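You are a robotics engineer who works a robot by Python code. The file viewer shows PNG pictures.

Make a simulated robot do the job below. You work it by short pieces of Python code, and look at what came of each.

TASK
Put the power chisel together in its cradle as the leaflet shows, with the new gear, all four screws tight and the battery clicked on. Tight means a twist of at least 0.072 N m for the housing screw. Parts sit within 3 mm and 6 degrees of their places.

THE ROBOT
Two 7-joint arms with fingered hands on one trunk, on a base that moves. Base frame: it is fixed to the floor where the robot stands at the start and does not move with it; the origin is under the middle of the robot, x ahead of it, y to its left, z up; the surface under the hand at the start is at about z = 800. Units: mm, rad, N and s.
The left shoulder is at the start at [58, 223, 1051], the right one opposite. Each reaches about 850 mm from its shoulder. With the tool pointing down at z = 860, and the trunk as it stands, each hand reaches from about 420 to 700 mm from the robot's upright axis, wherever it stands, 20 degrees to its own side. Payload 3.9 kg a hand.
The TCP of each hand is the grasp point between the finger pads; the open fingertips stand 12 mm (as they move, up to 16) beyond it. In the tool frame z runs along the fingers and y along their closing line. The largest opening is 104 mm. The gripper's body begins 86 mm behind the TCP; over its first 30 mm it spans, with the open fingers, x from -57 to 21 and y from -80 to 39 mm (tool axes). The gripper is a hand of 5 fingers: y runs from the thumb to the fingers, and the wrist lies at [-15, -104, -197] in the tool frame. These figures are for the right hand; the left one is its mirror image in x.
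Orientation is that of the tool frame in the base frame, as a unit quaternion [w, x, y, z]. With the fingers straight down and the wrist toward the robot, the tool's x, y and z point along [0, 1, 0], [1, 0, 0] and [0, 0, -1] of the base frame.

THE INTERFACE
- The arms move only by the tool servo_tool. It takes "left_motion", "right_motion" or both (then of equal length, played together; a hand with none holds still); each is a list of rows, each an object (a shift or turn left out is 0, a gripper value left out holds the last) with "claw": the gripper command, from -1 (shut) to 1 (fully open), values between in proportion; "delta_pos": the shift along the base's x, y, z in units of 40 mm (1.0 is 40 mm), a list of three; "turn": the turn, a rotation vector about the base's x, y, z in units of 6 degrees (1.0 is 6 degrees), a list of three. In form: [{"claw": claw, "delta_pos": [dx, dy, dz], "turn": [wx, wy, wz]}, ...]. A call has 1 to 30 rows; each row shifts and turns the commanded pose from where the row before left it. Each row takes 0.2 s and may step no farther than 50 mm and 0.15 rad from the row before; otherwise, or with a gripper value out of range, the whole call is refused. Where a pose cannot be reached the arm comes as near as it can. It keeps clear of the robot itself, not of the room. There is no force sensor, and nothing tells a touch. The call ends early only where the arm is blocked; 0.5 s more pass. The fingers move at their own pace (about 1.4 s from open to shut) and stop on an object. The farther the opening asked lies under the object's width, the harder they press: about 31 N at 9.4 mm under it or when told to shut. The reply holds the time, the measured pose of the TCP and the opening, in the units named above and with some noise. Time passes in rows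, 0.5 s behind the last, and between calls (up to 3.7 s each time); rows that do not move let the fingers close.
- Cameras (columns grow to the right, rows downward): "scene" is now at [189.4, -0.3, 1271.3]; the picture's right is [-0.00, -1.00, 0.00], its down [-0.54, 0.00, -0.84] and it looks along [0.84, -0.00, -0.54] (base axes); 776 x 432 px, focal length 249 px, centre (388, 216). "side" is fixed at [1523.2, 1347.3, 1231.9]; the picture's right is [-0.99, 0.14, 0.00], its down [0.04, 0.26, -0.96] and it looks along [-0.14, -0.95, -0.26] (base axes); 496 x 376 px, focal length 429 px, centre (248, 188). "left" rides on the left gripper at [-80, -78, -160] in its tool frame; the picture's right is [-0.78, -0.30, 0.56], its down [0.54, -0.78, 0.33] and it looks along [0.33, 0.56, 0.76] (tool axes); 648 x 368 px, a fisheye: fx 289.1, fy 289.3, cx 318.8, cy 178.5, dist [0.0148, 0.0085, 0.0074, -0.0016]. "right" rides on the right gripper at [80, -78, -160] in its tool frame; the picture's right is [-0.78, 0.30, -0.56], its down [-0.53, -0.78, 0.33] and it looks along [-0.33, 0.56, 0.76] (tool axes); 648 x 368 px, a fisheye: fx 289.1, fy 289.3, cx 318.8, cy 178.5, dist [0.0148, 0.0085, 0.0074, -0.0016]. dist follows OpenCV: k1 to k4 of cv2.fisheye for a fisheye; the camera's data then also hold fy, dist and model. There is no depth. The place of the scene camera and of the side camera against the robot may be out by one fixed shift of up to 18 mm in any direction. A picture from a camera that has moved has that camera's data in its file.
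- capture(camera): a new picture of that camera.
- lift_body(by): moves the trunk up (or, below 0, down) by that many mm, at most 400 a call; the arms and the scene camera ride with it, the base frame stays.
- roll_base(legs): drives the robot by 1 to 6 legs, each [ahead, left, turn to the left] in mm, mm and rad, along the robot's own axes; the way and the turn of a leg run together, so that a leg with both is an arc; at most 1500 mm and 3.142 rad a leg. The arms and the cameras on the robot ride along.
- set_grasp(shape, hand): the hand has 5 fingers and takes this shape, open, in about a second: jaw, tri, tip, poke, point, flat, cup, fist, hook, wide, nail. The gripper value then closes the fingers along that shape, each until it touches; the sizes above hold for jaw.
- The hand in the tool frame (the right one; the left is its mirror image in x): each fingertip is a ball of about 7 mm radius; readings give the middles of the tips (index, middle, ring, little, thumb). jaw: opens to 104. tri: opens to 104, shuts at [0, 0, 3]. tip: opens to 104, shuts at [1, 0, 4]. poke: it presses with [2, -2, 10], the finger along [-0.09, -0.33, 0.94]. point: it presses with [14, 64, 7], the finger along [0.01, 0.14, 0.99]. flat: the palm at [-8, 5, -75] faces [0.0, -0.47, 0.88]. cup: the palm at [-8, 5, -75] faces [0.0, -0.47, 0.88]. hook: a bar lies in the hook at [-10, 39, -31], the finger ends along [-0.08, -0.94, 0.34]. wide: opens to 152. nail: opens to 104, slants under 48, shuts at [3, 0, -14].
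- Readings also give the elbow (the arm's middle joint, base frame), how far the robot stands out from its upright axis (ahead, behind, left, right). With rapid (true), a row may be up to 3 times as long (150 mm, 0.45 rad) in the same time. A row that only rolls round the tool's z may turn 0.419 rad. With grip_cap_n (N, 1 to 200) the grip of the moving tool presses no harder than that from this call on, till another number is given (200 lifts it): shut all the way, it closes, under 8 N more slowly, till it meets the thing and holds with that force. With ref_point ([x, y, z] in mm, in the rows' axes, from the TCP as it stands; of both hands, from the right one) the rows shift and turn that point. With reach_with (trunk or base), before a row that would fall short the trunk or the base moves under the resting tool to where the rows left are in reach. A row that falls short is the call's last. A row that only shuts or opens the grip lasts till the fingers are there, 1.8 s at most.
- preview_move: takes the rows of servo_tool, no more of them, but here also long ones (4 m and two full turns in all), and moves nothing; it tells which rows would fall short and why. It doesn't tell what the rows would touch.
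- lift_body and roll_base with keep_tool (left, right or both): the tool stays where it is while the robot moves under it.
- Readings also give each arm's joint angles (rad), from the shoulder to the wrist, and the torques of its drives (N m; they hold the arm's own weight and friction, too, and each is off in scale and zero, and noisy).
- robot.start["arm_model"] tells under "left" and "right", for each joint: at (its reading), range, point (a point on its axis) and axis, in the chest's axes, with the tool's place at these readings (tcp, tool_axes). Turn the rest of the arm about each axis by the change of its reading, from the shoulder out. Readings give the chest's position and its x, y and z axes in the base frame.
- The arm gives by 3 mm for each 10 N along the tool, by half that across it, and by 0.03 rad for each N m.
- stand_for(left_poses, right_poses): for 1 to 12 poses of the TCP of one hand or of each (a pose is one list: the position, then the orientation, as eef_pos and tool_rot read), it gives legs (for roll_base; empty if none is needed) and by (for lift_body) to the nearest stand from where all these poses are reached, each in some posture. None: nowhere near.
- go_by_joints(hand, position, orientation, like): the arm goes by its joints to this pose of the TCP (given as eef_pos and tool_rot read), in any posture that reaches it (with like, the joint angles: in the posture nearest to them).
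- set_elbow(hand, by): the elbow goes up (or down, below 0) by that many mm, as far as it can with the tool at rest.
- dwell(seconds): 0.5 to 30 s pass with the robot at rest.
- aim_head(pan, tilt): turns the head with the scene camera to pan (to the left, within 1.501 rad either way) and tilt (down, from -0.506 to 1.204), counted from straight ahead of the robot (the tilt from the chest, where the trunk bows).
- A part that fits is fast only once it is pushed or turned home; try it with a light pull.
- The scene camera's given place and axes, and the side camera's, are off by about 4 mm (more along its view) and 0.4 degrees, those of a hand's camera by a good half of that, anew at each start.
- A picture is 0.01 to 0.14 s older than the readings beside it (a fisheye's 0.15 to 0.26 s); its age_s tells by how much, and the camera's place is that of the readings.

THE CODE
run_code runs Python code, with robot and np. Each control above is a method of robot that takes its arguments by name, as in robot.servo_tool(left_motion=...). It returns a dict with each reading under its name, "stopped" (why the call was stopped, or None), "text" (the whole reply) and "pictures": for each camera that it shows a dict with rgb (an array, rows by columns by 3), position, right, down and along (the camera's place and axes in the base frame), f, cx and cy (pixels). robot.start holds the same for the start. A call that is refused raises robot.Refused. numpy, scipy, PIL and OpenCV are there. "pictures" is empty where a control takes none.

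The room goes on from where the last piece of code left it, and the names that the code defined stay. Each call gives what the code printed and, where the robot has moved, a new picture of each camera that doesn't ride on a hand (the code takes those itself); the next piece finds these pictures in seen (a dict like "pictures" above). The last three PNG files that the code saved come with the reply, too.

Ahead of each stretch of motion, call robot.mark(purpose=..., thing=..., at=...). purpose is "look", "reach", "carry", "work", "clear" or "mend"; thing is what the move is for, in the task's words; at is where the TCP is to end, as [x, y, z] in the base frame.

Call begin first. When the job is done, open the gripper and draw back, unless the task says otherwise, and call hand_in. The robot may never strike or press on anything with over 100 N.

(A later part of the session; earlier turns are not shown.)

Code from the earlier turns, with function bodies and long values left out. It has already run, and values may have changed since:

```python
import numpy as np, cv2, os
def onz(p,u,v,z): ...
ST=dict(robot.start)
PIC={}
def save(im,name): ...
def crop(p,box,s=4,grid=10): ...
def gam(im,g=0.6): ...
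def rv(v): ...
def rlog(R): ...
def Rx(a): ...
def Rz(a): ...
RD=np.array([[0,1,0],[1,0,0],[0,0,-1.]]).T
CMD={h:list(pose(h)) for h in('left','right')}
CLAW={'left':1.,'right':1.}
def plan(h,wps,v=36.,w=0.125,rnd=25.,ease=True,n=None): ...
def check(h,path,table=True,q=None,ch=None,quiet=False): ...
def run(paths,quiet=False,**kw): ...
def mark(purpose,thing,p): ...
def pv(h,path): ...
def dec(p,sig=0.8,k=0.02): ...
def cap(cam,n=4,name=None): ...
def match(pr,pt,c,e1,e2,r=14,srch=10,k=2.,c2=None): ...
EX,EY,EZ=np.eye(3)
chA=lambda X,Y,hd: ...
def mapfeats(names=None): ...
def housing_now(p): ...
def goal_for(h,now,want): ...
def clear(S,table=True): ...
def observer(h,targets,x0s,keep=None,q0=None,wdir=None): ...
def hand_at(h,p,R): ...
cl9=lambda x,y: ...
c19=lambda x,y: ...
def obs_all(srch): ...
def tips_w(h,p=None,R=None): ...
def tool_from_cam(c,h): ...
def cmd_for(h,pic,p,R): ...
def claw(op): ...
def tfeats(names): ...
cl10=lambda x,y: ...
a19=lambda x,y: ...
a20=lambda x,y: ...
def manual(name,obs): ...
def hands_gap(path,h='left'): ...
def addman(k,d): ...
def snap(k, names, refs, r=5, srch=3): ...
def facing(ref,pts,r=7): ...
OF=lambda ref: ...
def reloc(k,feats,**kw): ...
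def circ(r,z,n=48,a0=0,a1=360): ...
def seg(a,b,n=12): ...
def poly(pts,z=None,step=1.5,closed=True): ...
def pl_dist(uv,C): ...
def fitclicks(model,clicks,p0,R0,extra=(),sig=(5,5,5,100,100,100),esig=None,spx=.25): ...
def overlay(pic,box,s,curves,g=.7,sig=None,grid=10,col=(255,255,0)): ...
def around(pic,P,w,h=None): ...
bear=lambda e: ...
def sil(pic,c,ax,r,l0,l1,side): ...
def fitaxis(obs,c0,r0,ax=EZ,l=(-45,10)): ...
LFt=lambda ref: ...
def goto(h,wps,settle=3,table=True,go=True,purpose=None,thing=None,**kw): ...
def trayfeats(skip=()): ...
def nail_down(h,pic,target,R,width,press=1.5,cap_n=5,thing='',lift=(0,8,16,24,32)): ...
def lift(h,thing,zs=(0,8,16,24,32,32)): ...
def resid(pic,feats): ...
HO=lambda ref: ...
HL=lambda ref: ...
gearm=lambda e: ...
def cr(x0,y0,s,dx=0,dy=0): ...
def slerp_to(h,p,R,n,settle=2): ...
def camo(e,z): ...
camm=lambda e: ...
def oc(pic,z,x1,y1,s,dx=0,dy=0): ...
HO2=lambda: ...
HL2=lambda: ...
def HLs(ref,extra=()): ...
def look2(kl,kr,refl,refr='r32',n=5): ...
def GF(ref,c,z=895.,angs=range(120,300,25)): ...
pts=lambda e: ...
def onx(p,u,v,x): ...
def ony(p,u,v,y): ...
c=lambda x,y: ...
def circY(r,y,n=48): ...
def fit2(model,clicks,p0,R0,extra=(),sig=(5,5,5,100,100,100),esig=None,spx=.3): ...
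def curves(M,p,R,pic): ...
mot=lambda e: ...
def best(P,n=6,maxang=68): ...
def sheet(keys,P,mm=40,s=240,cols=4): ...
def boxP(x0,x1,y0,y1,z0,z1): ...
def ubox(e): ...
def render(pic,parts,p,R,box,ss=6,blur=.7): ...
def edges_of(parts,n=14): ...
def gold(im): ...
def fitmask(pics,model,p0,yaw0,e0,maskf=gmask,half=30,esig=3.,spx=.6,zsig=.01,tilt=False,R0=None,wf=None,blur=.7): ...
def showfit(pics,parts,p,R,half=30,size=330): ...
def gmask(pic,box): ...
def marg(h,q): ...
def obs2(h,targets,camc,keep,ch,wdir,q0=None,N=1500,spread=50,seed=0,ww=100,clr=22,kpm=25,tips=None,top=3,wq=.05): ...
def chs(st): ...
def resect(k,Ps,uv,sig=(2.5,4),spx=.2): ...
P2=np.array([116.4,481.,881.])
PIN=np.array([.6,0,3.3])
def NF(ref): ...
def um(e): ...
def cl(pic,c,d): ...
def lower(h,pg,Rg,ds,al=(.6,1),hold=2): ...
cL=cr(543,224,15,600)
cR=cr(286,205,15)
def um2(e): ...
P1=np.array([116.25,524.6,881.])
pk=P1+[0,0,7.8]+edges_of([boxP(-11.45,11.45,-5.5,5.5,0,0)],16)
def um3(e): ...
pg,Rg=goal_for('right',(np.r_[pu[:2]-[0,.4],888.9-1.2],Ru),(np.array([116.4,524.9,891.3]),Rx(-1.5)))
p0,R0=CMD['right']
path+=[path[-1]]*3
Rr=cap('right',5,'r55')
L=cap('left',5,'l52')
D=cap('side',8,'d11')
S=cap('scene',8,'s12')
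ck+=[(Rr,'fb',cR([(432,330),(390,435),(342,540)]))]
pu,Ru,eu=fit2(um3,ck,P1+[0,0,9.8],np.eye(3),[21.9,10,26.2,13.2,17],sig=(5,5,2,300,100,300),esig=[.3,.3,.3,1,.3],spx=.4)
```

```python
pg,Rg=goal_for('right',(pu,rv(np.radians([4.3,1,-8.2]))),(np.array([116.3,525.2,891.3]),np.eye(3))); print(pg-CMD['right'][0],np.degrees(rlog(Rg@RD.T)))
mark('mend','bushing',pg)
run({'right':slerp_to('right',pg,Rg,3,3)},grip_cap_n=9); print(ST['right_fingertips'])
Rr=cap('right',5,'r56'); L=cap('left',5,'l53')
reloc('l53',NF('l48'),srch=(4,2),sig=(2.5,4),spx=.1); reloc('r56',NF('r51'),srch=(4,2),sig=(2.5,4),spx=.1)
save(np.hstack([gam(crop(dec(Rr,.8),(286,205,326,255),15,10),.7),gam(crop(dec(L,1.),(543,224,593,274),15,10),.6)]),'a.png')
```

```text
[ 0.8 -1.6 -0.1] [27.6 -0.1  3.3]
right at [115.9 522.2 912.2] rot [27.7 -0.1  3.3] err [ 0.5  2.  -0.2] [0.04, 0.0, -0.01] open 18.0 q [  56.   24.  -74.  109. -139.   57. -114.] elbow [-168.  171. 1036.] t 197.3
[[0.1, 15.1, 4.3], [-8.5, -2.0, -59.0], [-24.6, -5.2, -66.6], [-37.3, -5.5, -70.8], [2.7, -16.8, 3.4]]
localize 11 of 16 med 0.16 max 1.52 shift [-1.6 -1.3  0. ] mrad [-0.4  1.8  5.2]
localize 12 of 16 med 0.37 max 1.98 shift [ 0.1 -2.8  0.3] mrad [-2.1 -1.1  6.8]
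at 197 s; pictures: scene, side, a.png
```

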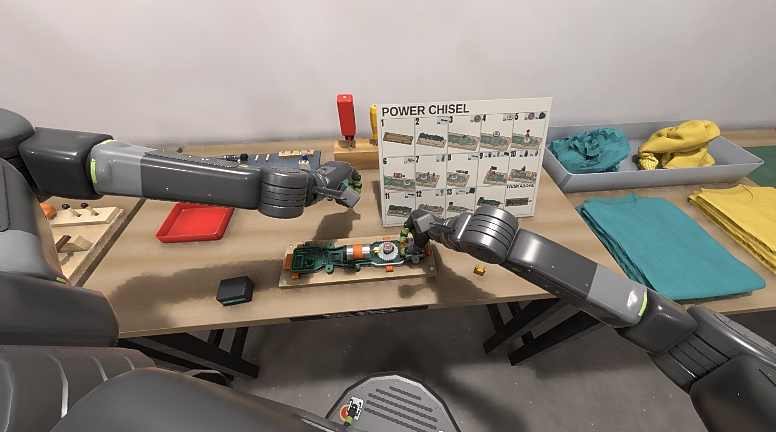

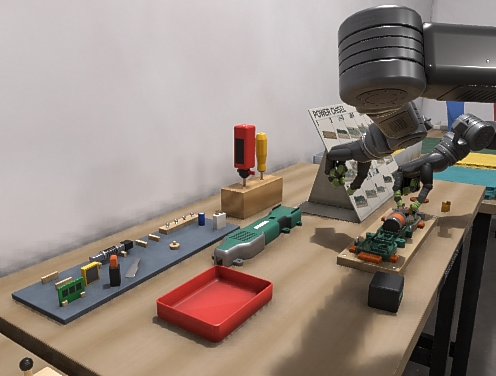

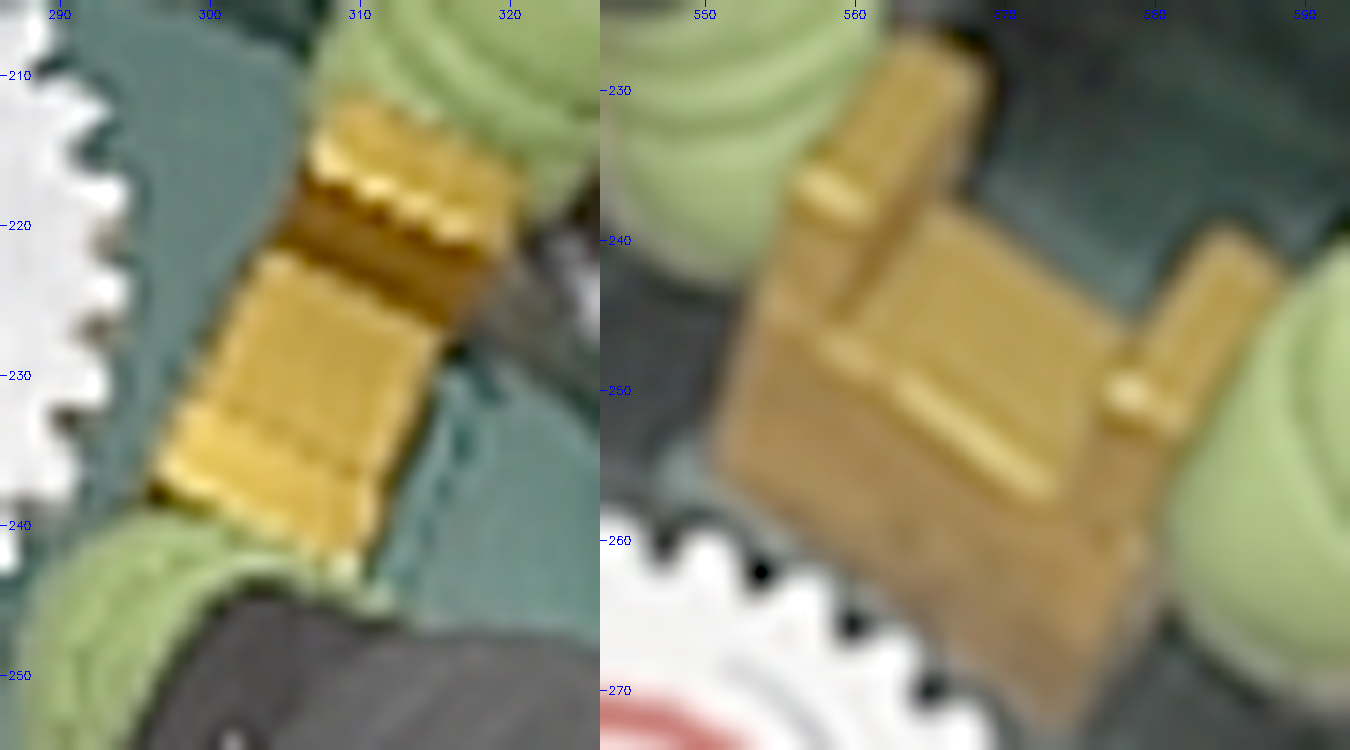

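```python
ck=cl(L,cL,dict(off=(908,25),iff=(995,70),ifr=(870,232),ofr=(785,188),inf=(1218,218),onf=(1297,268),onr=(1180,445),inr=(1098,402),cff=(935,192),cfr=(812,350),bfr=(703,462),bnr=(1068,742)))+cl(Rr,cR,dict(ofr=(338,85),off=(535,172),iff=(500,262),ifr=(300,168),cfr=(265,248),cff=(452,335),inr=(182,395),inf=(385,485),onf=(355,578),onr=(148,478)))
ck+=[(L,'rb',cL([(760,503),(850,568),(950,645)]))]
pu,Ru,eu=fit2(um3,ck,P1+[0,0,9.8],np.eye(3),[21.9,10,26.2,13.2,17],sig=(5,5,2,300,100,300),esig=[.3,.3,.3,1,.3],spx=.4)
print([ (k,(pu+Ru@um(eu)[k]).round(1).tolist()) for k in('bff','bnf','bnr','bfr')])
pko=P1+[0,0,7.8]+edges_of([boxP(-13.45,13.45,-7.5,7.5,0,0)],16)
save(np.hstack([overlay(Rr,(278,205,328,275),11,[pk,pko]),overlay(L,(540,210,600,280),11,[pk,pko])]),'a.png')
print([onz(Rr,*u,888.8).round(1).tolist() for u in cR([(470,420),(442,490),(410,570)])])
```

```text
fit [116.7, 525.24, 889.68] turn [ 5.   2.1 -1.2] extra [21.87, 10.07, 26.3, 12.96, 16.83] sd [0.27, 0.23, 0.35] [0.6 0.6 0.5] rms [0.55, 0.8, 0.54, 0.75, 0.19, 0.22, 0.2, 0.84, 0.61, 1.01, 0.3, 1.04, 0.35, 0.48, 0.23, 0.36, 0.55, 0.48, 0.17, 0.59, 0.25, 0.45, 0.14]
[('bff', [127.5, 520.0, 888.8]), ('bnf', [105.7, 520.4, 889.7]), ('bnr', [105.9, 530.5, 890.5]), ('bfr', [127.7, 530.0, 889.7])]
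[[128.2, 516.8, 888.8], [124.0, 516.7, 888.8], [119.3, 516.7, 888.8]]
at 197 s; pictures: a.png
```

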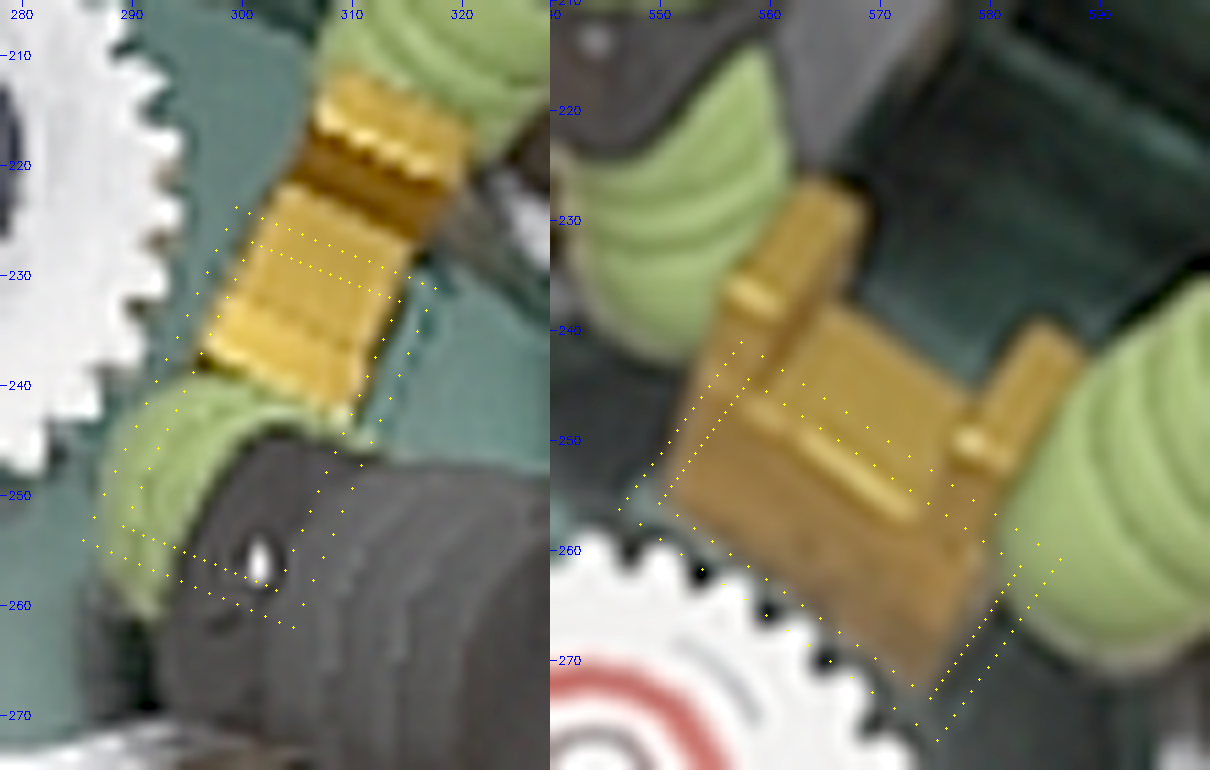

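```python
pg,Rg=goal_for('right',(pu,rv(np.radians([5,1,-1.2]))),(np.array([116.3,524.6,890.0]),Rx(1.5))); print(pg-CMD['right'][0],np.degrees(rlog(Rg@RD.T)))
mark('carry','bushing',pg-[0,0,9])
run({'right':slerp_to('right',pg,Rg,2,1)+[(pg-[0,0,d],Rg,-1) for d in(1,2,3.5,3.5,3.5)]}); print(ST['right_fingertips'])
Rr=cap('right',5,'r57'); L=cap('left',5,'l54')
reloc('l54',NF('l48'),srch=(4,2),sig=(2.5,4),spx=.1); reloc('r57',NF('r56'),srch=(4,2),sig=(2.5,4),spx=.1)
print(tool_from_cam(Rr,'right')[0]-tool_from_cam(PIC['r56'],'right')[0])
pe=P1+[0,0,5.5]
save(np.hstack([overlay(Rr,(278,205,328,275),11,[pe+edges_of(ubox(eu),8)]),overlay(L,(540,210,600,280),11,[pe+edges_of(ubox(eu),8)])]),'a.png')
```

```text
[-0.7  0.7  0.6] [24.1 -0.7  4.7]
right at [115.8 522.9 910. ] rot [24.2 -0.7  4.6] err [1.1 2.  0.5] [0.09, 0.12, -0.12] open 18.7 q [  57.   23.  -76.  109. -140.   59. -115.] elbow [-165.  177. 1047.] t 199.0
[[0.1, 15.1, 4.3], [-8.5, -2.0, -59.0], [-24.6, -5.2, -66.6], [-37.3, -5.5, -70.8], [0.3, -16.7, 2.4]]
localize 12 of 16 med 0.21 max 0.99 shift [-1.7 -1.9 -0. ] mrad [2.5 2.  5.3]
localize 15 of 16 med 0.08 max 1.97 shift [-0.5 -2.   1.6] mrad [-2.7 -1.6  5.4]
[-1.   0.3 -2.1]
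at 199 s; pictures: scene, side, a.png
```

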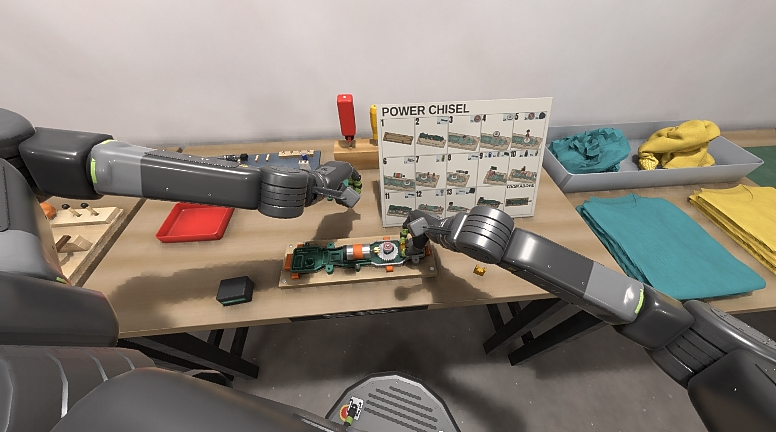

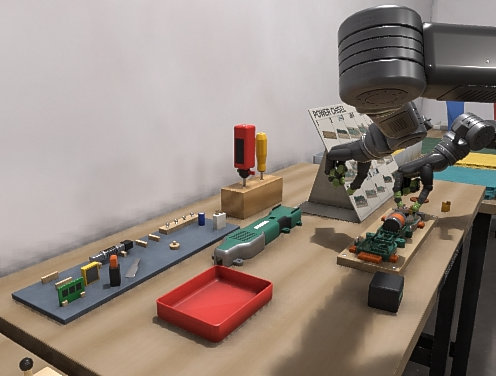

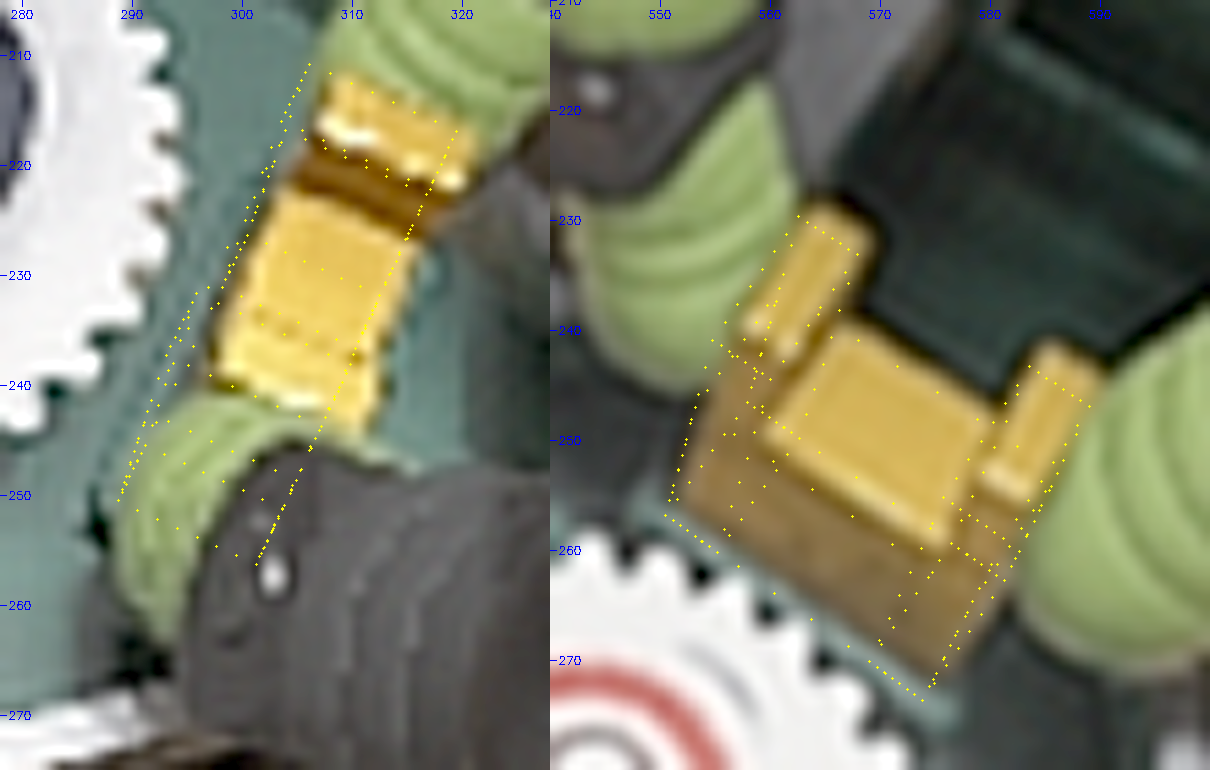

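```python
save(np.hstack([gam(crop(dec(Rr,.8),(286,205,326,255),15,10),.7),gam(crop(dec(L,1.),(543,224,593,274),15,10),.6)]),'a.png')
save(np.hstack([overlay(Rr,(278,205,328,275),11,[pk,pko]),overlay(L,(540,210,600,280),11,[pk,pko])]),'b.png')
```

```text
at 199 s; pictures: a.png, b.png
```

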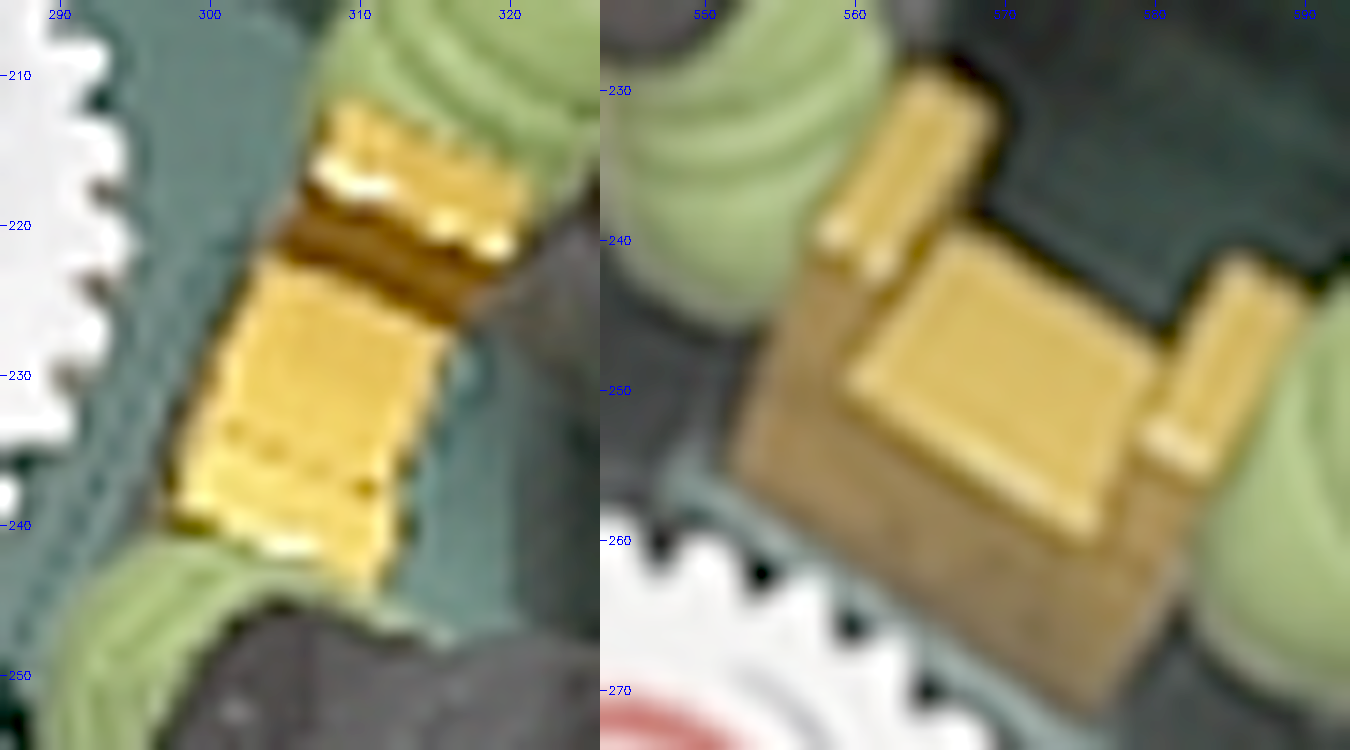

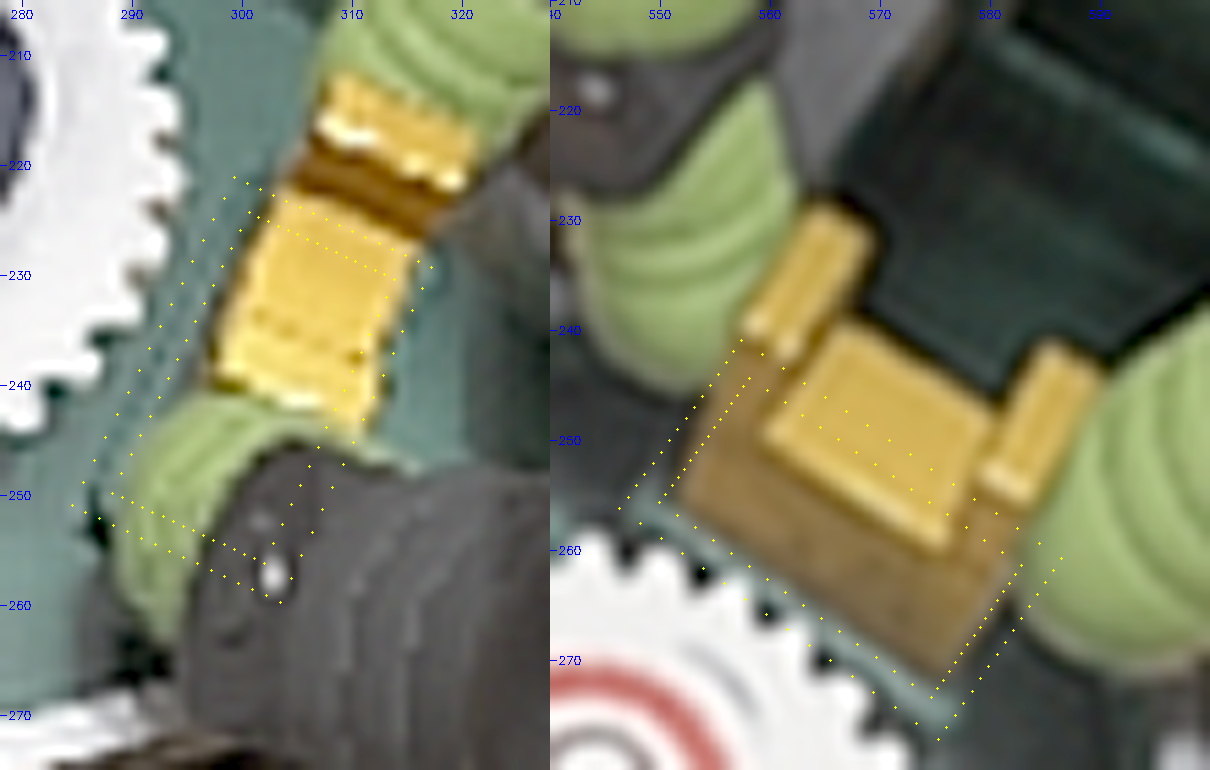

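```python
ck=cl(L,cL,dict(off=(918,60),iff=(1005,108),ifr=(885,293),ofr=(805,247),inf=(1232,248),onf=(1315,295),onr=(1208,488),inr=(1130,440),cff=(955,218),cfr=(838,392),bfr=(720,465),bnr=(1097,718)))+cl(Rr,cR,dict(ofr=(338,88),off=(542,178),iff=(508,265),ifr=(303,175),cfr=(265,250),cff=(457,335),inr=(198,418),inf=(405,505),onf=(372,598),onr=(168,507)))
ck+=[(L,'rb',cL([(800,518),(900,588),(1000,660)]))]
pu,Ru,eu=fit2(um3,ck,P1+[0,0,7.8],np.eye(3),[21.9,10,26.2,13.2,17],sig=(5,5,2,300,100,300),esig=[.3,.3,.3,1,.3],spx=.4)
print([ (k,(pu+Ru@um(eu)[k]).round(1).tolist()) for k in('bff','bnf','bnr','bfr')])
```

```text
fit [116.53, 523.44, 887.32] turn [ 1.4 -0.9  2.6] extra [21.93, 10.09, 26.21, 12.97, 16.8] sd [0.27, 0.23, 0.35] [0.6 0.6 0.5] rms [0.51, 0.7, 0.8, 1.05, 0.04, 0.18, 0.32, 0.61, 0.76, 1.19, 0.37, 0.68, 0.54, 0.44, 0.32, 0.41, 0.5, 0.36, 0.35, 0.25, 0.11, 0.67, 0.23]
[('bff', [127.7, 518.9, 887.4]), ('bnf', [105.8, 517.9, 887.0]), ('bnr', [105.3, 528.0, 887.3]), ('bfr', [127.3, 529.0, 887.6])]
at 199 s; pictures: none, as the robot has not moved
```

```python
p0,R0=CMD['right']; Rg=Rz(-1.5)@R0
run({'right':[(p0+[0,.25*min(i+1,3),-d],Rg,-1) for i,d in enumerate((1,2.5,4,5.5,6.5,6.5,6.5))]}); print(ST['right_fingertips'])
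Rr=cap('right',5,'r58'); L=cap('left',5,'l55')
reloc('l55',NF('l48'),srch=(4,2),sig=(2.5,4),spx=.1); reloc('r58',NF('r57'),srch=(4,2),sig=(2.5,4),spx=.1)
print(tool_from_cam(Rr,'right')[0]-tool_from_cam(PIC['r57'],'right')[0])
pe=P1
save(np.hstack([overlay(Rr,(278,205,328,275),11,[pe+edges_of(ubox(eu),8)]),overlay(L,(540,210,600,280),11,[pe+edges_of(ubox(eu),8)])]),'a.png')
```

```text
right at [114.6 524.2 904. ] rot [24.1 -1.   3.4] err [-0.1  2.5  1. ] [-0.02, 0.04, 0.21] open 19.3 q [  55.   23.  -75.  109. -143.   60. -114.] elbow [-167.  181. 1034.] t 200.6
[[0.1, 15.1, 4.3], [-8.5, -2.0, -59.0], [-24.6, -5.2, -66.6], [-37.3, -5.5, -70.8], [0.4, -17.0, 1.7]]
localize 12 of 16 med 0.16 max 0.75 shift [-1.8 -2.3 -0. ] mrad [ 2.5  2.  11.3]
localize 13 of 16 med 0.09 max 0.47 shift [ 0.3 -2.1  1.6] mrad [-3.3 -3.   6.2]
[-0.6  1.  -5.9]
at 201 s; pictures: scene, side, a.png
```

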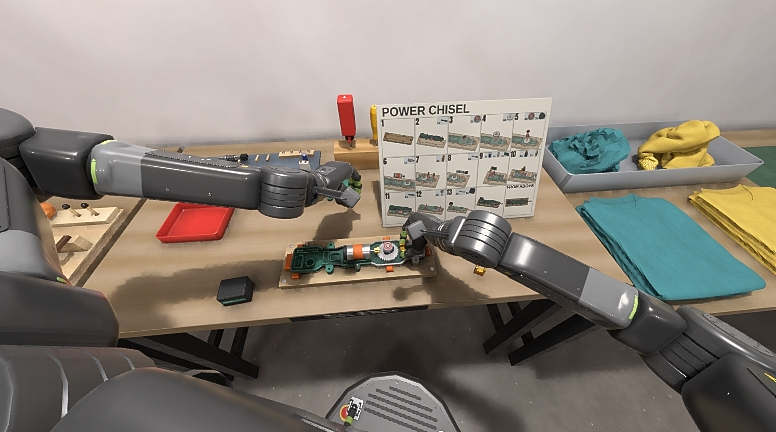

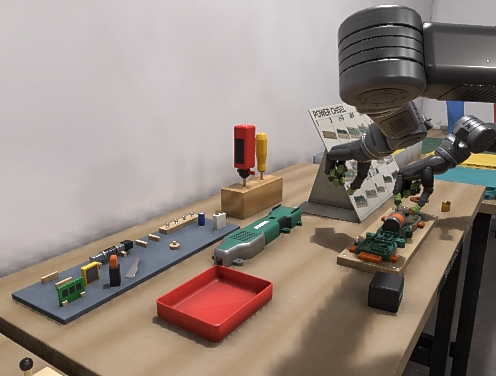

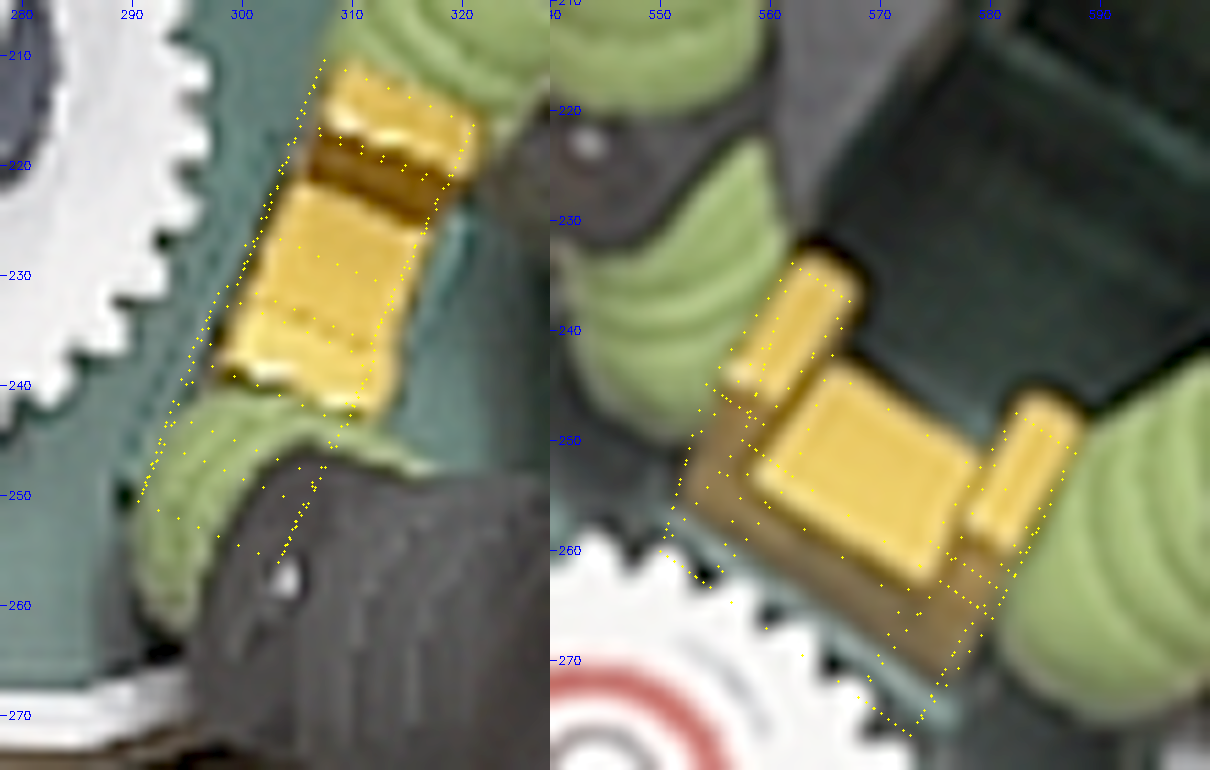

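```python
p0,R0=CMD['right']; mark('work','bushing',p0-[0,0,2])
run({'right':[(p0-[0,0,d],R0,-1) for d in(1.2,2.2,2.2)]})
cap('left',4,'l56'); reloc('l56',NF('l55'),srch=(4,2),sig=(2.5,4),spx=.1)
m=match(PIC['l55'],PIC['l56'],P1+[0,0,17],EX,EY,8,3,3); print(m[0]-P1-[0,0,17],m[1])
pa=[PIC[k] for k in('r45',)]
save(gam(crop(dec(PIC['r45'],.8),(268,320,308,360),18,10),.9),'a.png')
```

```text
right at [114.8 523.6 903.7] rot [24.2 -1.   3.4] err [0.1 1.9 2.9] [0.08, -0.0, 0.2] open 19.8 q [  55.   23.  -75.  109. -143.   60. -114.] elbow [-167.  182. 1033.] t 201.3
localize 15 of 16 med 0.1 max 0.67 shift [-0.   0.3  0.4] mrad [-1.   3.5 10.1]
[0.  0.2 0. ] 0.9912856
at 201 s; pictures: scene, side, a.png
```

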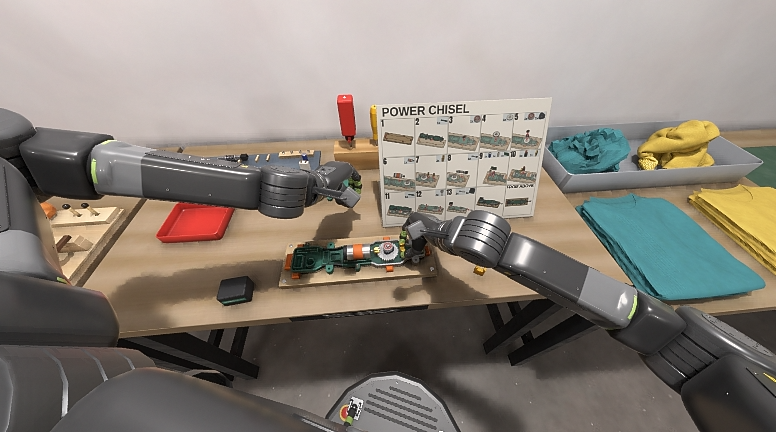

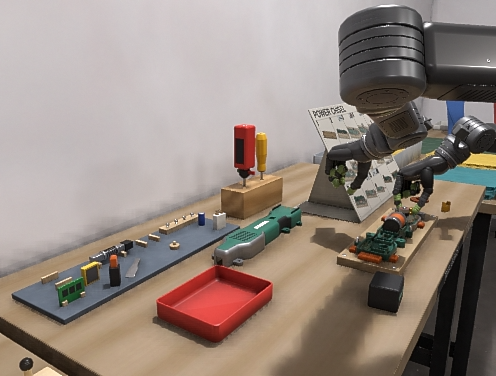

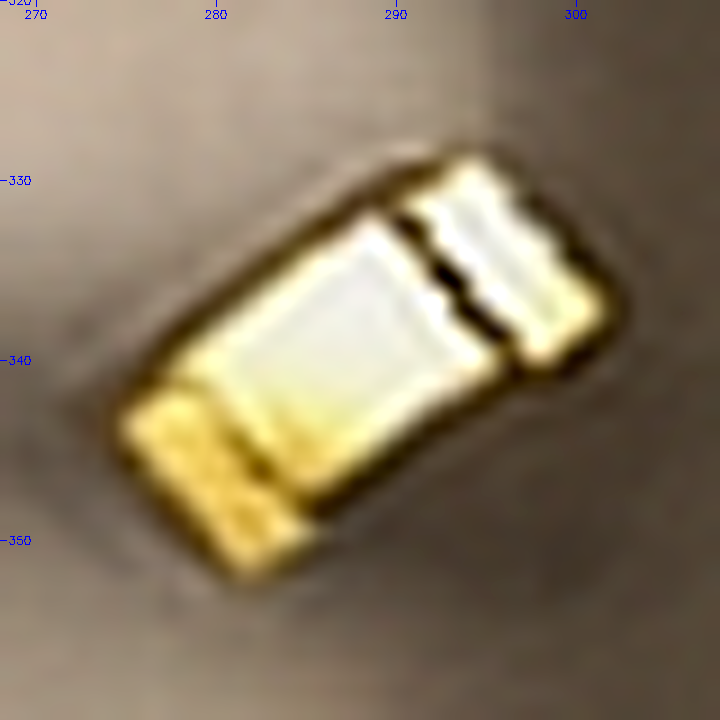

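```python
Q=np.array([onz(PIC['r45'],*u,886.2) for u in cr(268,320,18)([(478,140),(625,305),(250,595),(103,428)])]); ax=Q[2:].mean(0)-Q[:2].mean(0); print(Q.mean(0),np.degrees(np.arctan2(ax[1],ax[0])),np.linalg.norm(ax))
yA=np.degrees(np.arctan2(ax[1],ax[0]))-180; RA=Rz(yA)@RD; pA=np.r_[Q.mean(0)[:2],860]
p0,R0=CMD['right']; p1=p0+[0,0,2.7]
pg=pA+[0,0,21.5]-RA@PIN
sv=CMD['right'],CLAW['right']; CMD['right']=[p1,R0]; CLAW['right']=claw(36)
path=plan('right',[(p1+[0,-4,32],R0,None,16),([85,420,945],Rz(-60)@Rx(10)@RD,claw(42)),(pg+[0,0,38],RA,None),(pg+[0,0,22],RA,claw(42),12)]); path+=[path[-1]]*4; CMD['right'],CLAW['right']=sv
check('right',path); print(hands_gap(path,'right')); r=pv('right',[(p1,R0,claw(36))]+path)
```

```text
[ 60.3 351.  886.2] 62.20112795935278 22.761640439972318
right 27 rows; ik err 0.0 q [  86.   12. -104.   90.  -98.  112.   -5.] {'cradle': (5.0, 0, 0), 'table': (35.0, 0, 22)}
56
every row is in reach
at 201 s; pictures: scene, side
```

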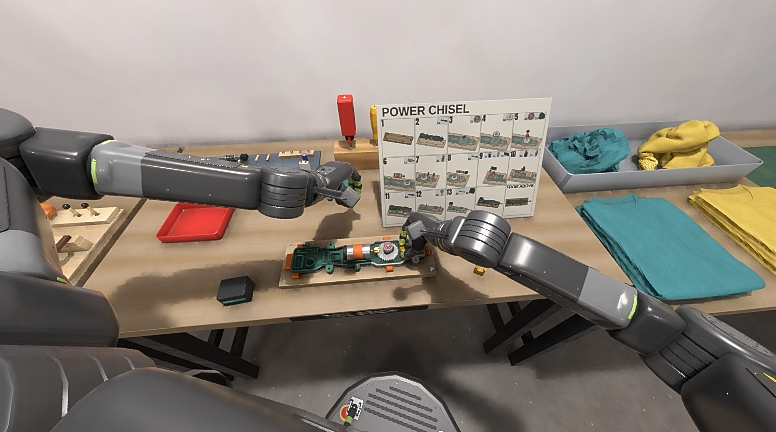

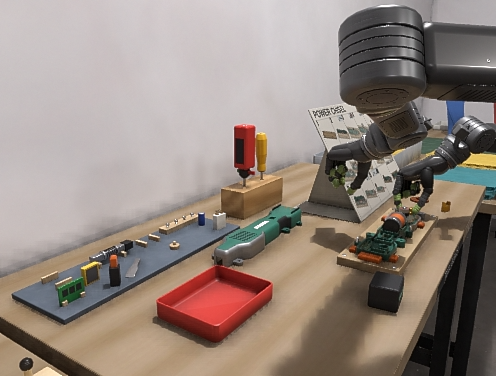

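```python
mark('clear','bushing',p1+[0,-4,32])
run({'right':[(p1,R0,-1),(p1,R0,claw(36))]},quiet=True,grip_cap_n=40)
mark('reach','bushing',pg)
run({'right':path})
Rr=cap('right',5,'r59'); L=cap('left',5,'l57'); reloc('l57',NF('l46'),srch=(4,2),sig=(2.5,4),spx=.1)
save(gam(crop(dec(Rr,.8),(275,215,335,275),14,10),.9),'a.png')
save(overlay(L,(530,190,630,290),9,[P1+edges_of(ubox(eu),8),P2+[0,0,7.8]+edges_of([boxP(-11.45,11.45,-5.5,5.5,0,0)],16)]),'b.png')
print(ST['right_fingertips'])
```

```text
right at [ 60.7 353.2 907.2] rot [   0.    -0.3 -117.4] err [0.9 1.9 0.4] [-0.21, -0.14, 0.42] open 39.3 q [  91.   10. -108.   91.  -93.  108.   -4.] elbow [ -72.  219. 1202.] t 208.5
localize 14 of 16 med 0.1 max 0.57 shift [ 0.3 -0.7  1.5] mrad [-0.1  2.7  9.1]
[[0.1, 28.5, 4.2], [-8.2, -4.7, -47.8], [-24.5, -7.2, -55.9], [-35.4, -7.6, -62.1], [0.3, -27.4, 3.5]]
at 209 s; pictures: scene, side, a.png, b.png
```

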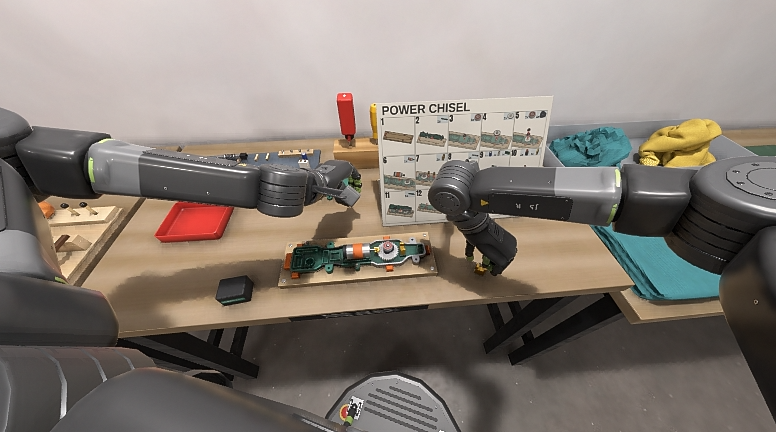

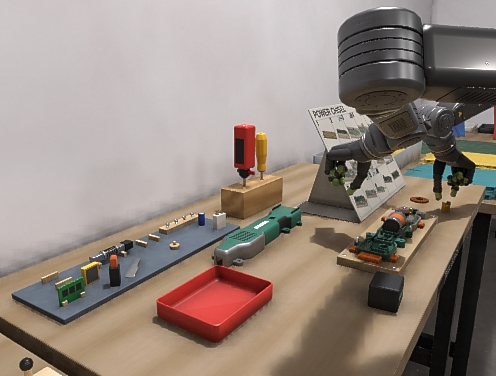

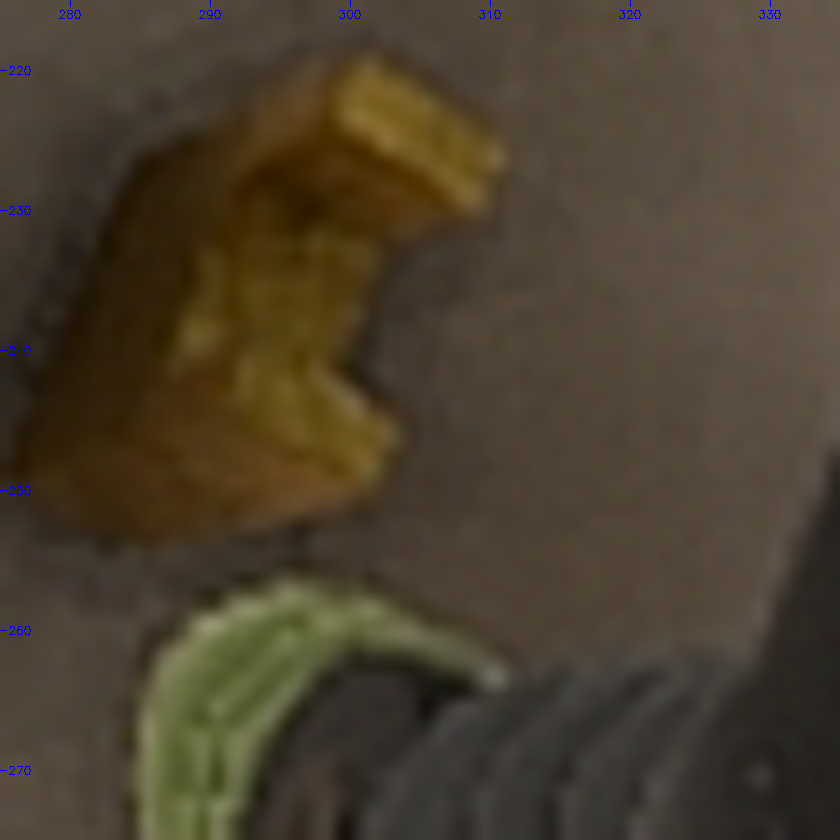

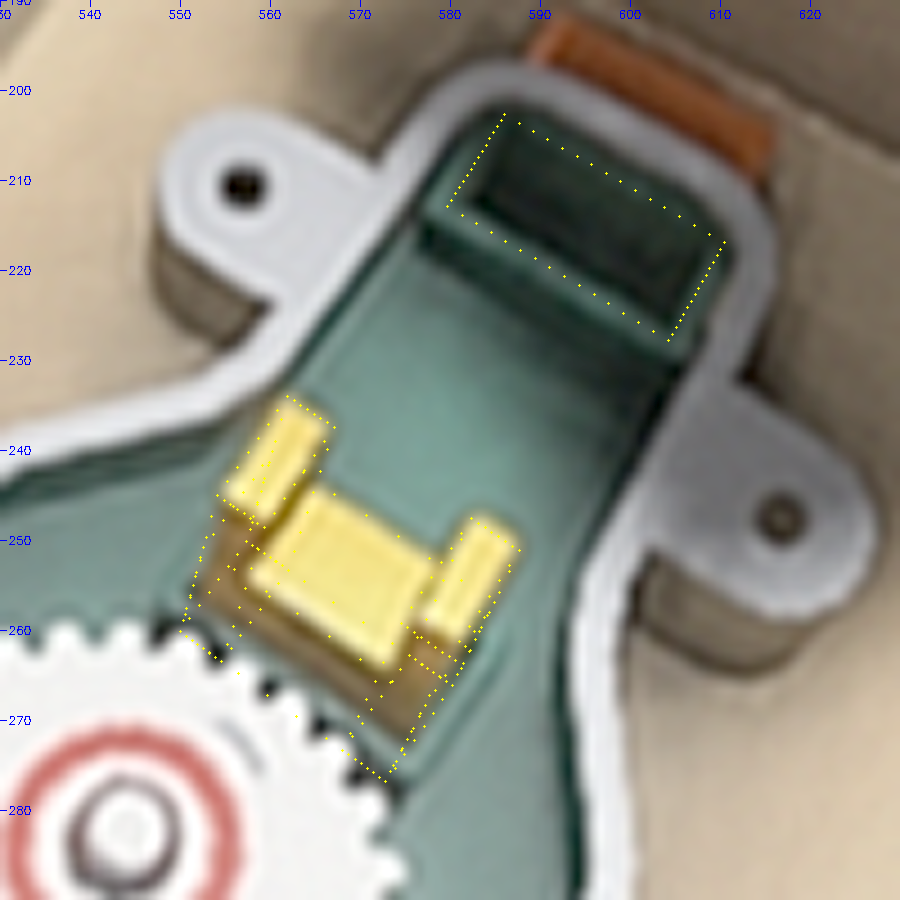

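```python
cR=cr(275,215,14); EU=np.array([22,10,26.2,13.1,16.9])
ck=cl(Rr,cR,dict(ofr=(368,52),off=(510,155),iff=(480,215),ifr=(332,112),inf=(403,432),onf=(372,495),bfr=(135,160),bnr=(8,478),bnf=(135,552)))
pu,Ru,eu=fit2(um,ck,pA,Rz(yA),EU,sig=(5,5,.5,1,1,100),esig=[.1]*5,spx=.4)
pt,Rt=tool_from_cam(Rr,'right'); print(pt, Rt.T@(pu-pt))
save(overlay(Rr,(270,210,330,270),12,[pu+edges_of(ubox(eu),8)@Ru.T]),'a.png')
```

```text
fit [60.18, 350.51, 859.87] turn [ 0.  -0.  -1.7] extra [21.94, 9.99, 26.2, 13.12, 16.9] sd [0.33, 0.16, 0.5] [0.1 0.1 0.7] rms [0.17, 0.45, 0.17, 0.5, 0.32, 0.23, 0.39, 0.62, 0.49]
[ 63.7 350.8 907.2] [-3.1  1.8 47.4]
at 209 s; pictures: a.png
```

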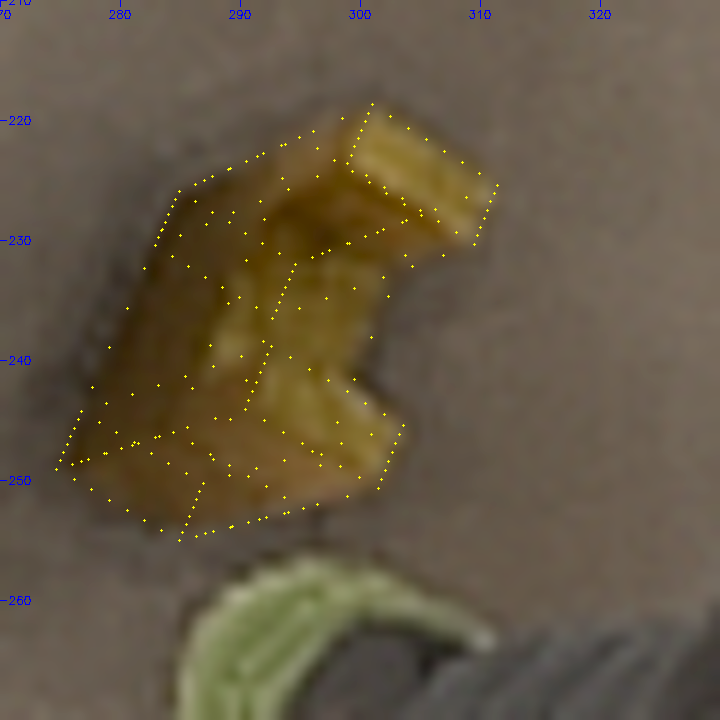

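```python
PIN=np.array([.3,-1,3.5]); yA=np.degrees(rlog(Ru))[2]+.7; RA=Rz(yA)@RD
pg,Rg_=cmd_for('right',Rr,np.r_[pu[:2],881.3]-RA@PIN,RA); print(pg,yA)
mark('reach','bushing',pg)
p0=CMD['right'][0].copy()
run({'right':[(np.r_[p0[:2]+(pg[:2]-p0[:2])*a,pg[2]+(p0[2]-pg[2])*b],Rg_,claw(c)) for a,b,c in((.7,.8,40),(1,.45,38),(1,.15,36),(1,0,34))]},grip_cap_n=9,quiet=True)
run({'right':[(pg,Rg_,-1)]*3}); print(ST['right_fingertips'])
G1=cap('right',5,'r60')
save(gam(crop(dec(G1,.8),(275,195,335,265),12,10),.7),'a.png')
```

```text
[ 55.5 350.2 884.4] -118.75455847872747
right at [ 56.5 352.6 885.3] rot [  -0.2   -0.2 -118.9] err [1.  2.3 0.9] [-0.43, -0.04, 0.08] open 14.3 q [  90.    9. -113.   90.  -92.  104.   -2.] elbow [ -72.  225. 1200.] t 211.6
[[0.0, 14.0, 4.2], [-7.9, -3.2, -56.6], [-24.7, -6.4, -64.3], [-35.8, -6.8, -68.8], [-0.5, -17.3, 3.1]]
at 212 s; pictures: scene, side, a.png
```

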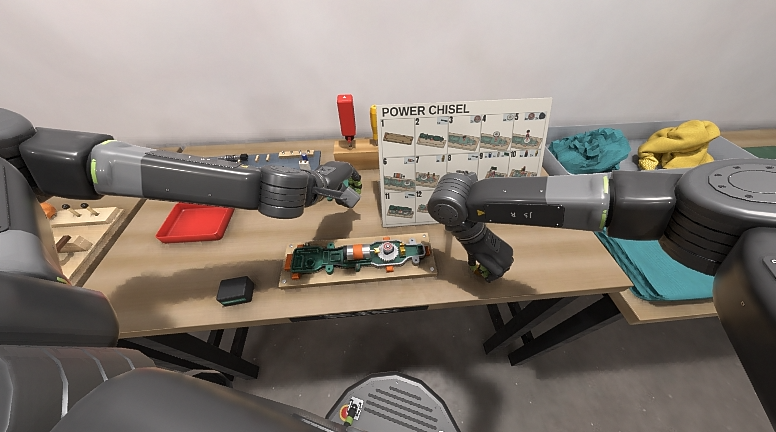

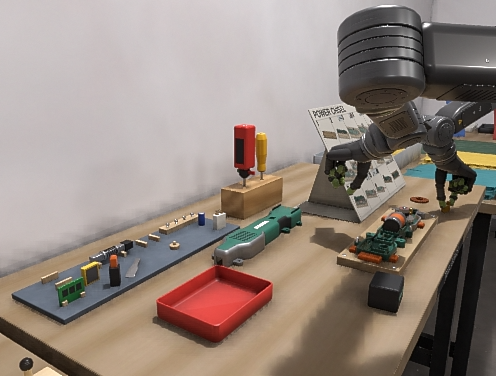

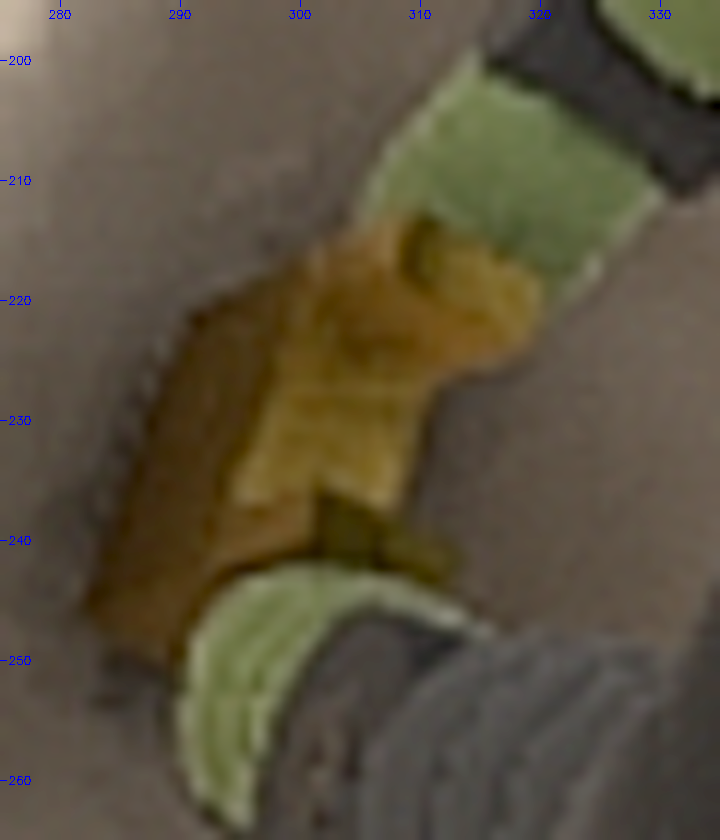

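```python
p,R=CMD['right']; ph=P2+[0,0,21.3+13.5]-RD@PIN+[-.8,-1.5,-.5]; print(ph)
path=goto('right',[(p+[0,0,30],Rz(-112)@RD,None,16),([100,440,945],Rz(-15)@RD,None),(ph+[0,-3,12],RD,None,25),(ph,RD,None,8)],settle=5,purpose='carry',thing='bushing')
Rr=cap('right',5,'r61'); L=cap('left',5,'l58'); print(ST['right_fingertips'])
reloc('l58',NF('l57'),srch=(4,2),sig=(2.5,4),spx=.1); reloc('r61',NF('r50'),srch=(4,2),sig=(2.5,4),spx=.1)
pe=P2+[0,0,13.5]
save(np.hstack([overlay(Rr,(235,170,345,290),6,[P1+edges_of(ubox(eu),6)]),overlay(L,(538,165,648,285),6,[P1+edges_of(ubox(eu),6)])]),'b.png')
save(np.hstack([gam(crop(dec(Rr,.8),(278,205,323,255),15,10),.7),gam(crop(dec(L,1.),(574,180,619,230),15,10),.6)]),'a.png')
```

```text
[116.6 479.2 918.8]
right 26 rows; ik err 0.0 q [ 102.   11. -120.  110. -132.   57.  -83.] {'cradle': (15.0, 0, 20), 'table': (18.0, 0, 0)}
right at [117.4 480.6 917.4] rot [0.2 0.1 0. ] err [ 0.8  1.4 -1.4] [0.15, 0.06, 0.0] open 14.3 q [  99.   12. -117.  110. -134.   59.  -85.] elbow [ -80.  208. 1253.] t 217.2
[[0.0, 14.0, 4.2], [-6.9, -3.3, -58.6], [-24.8, -4.1, -65.9], [-37.9, -4.9, -71.0], [-0.5, -17.3, 3.1]]
localize 14 of 16 med 0.05 max 0.22 shift [ 0.3 -0.3  1.2] mrad [-1.7  2.8  8.6]
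localize 13 of 16 med 0.29 max 1.09 shift [ 0.2 -1.   1.6] mrad [0.1 2.  5.5]
at 217 s; pictures: scene, side, b.png, a.png
```

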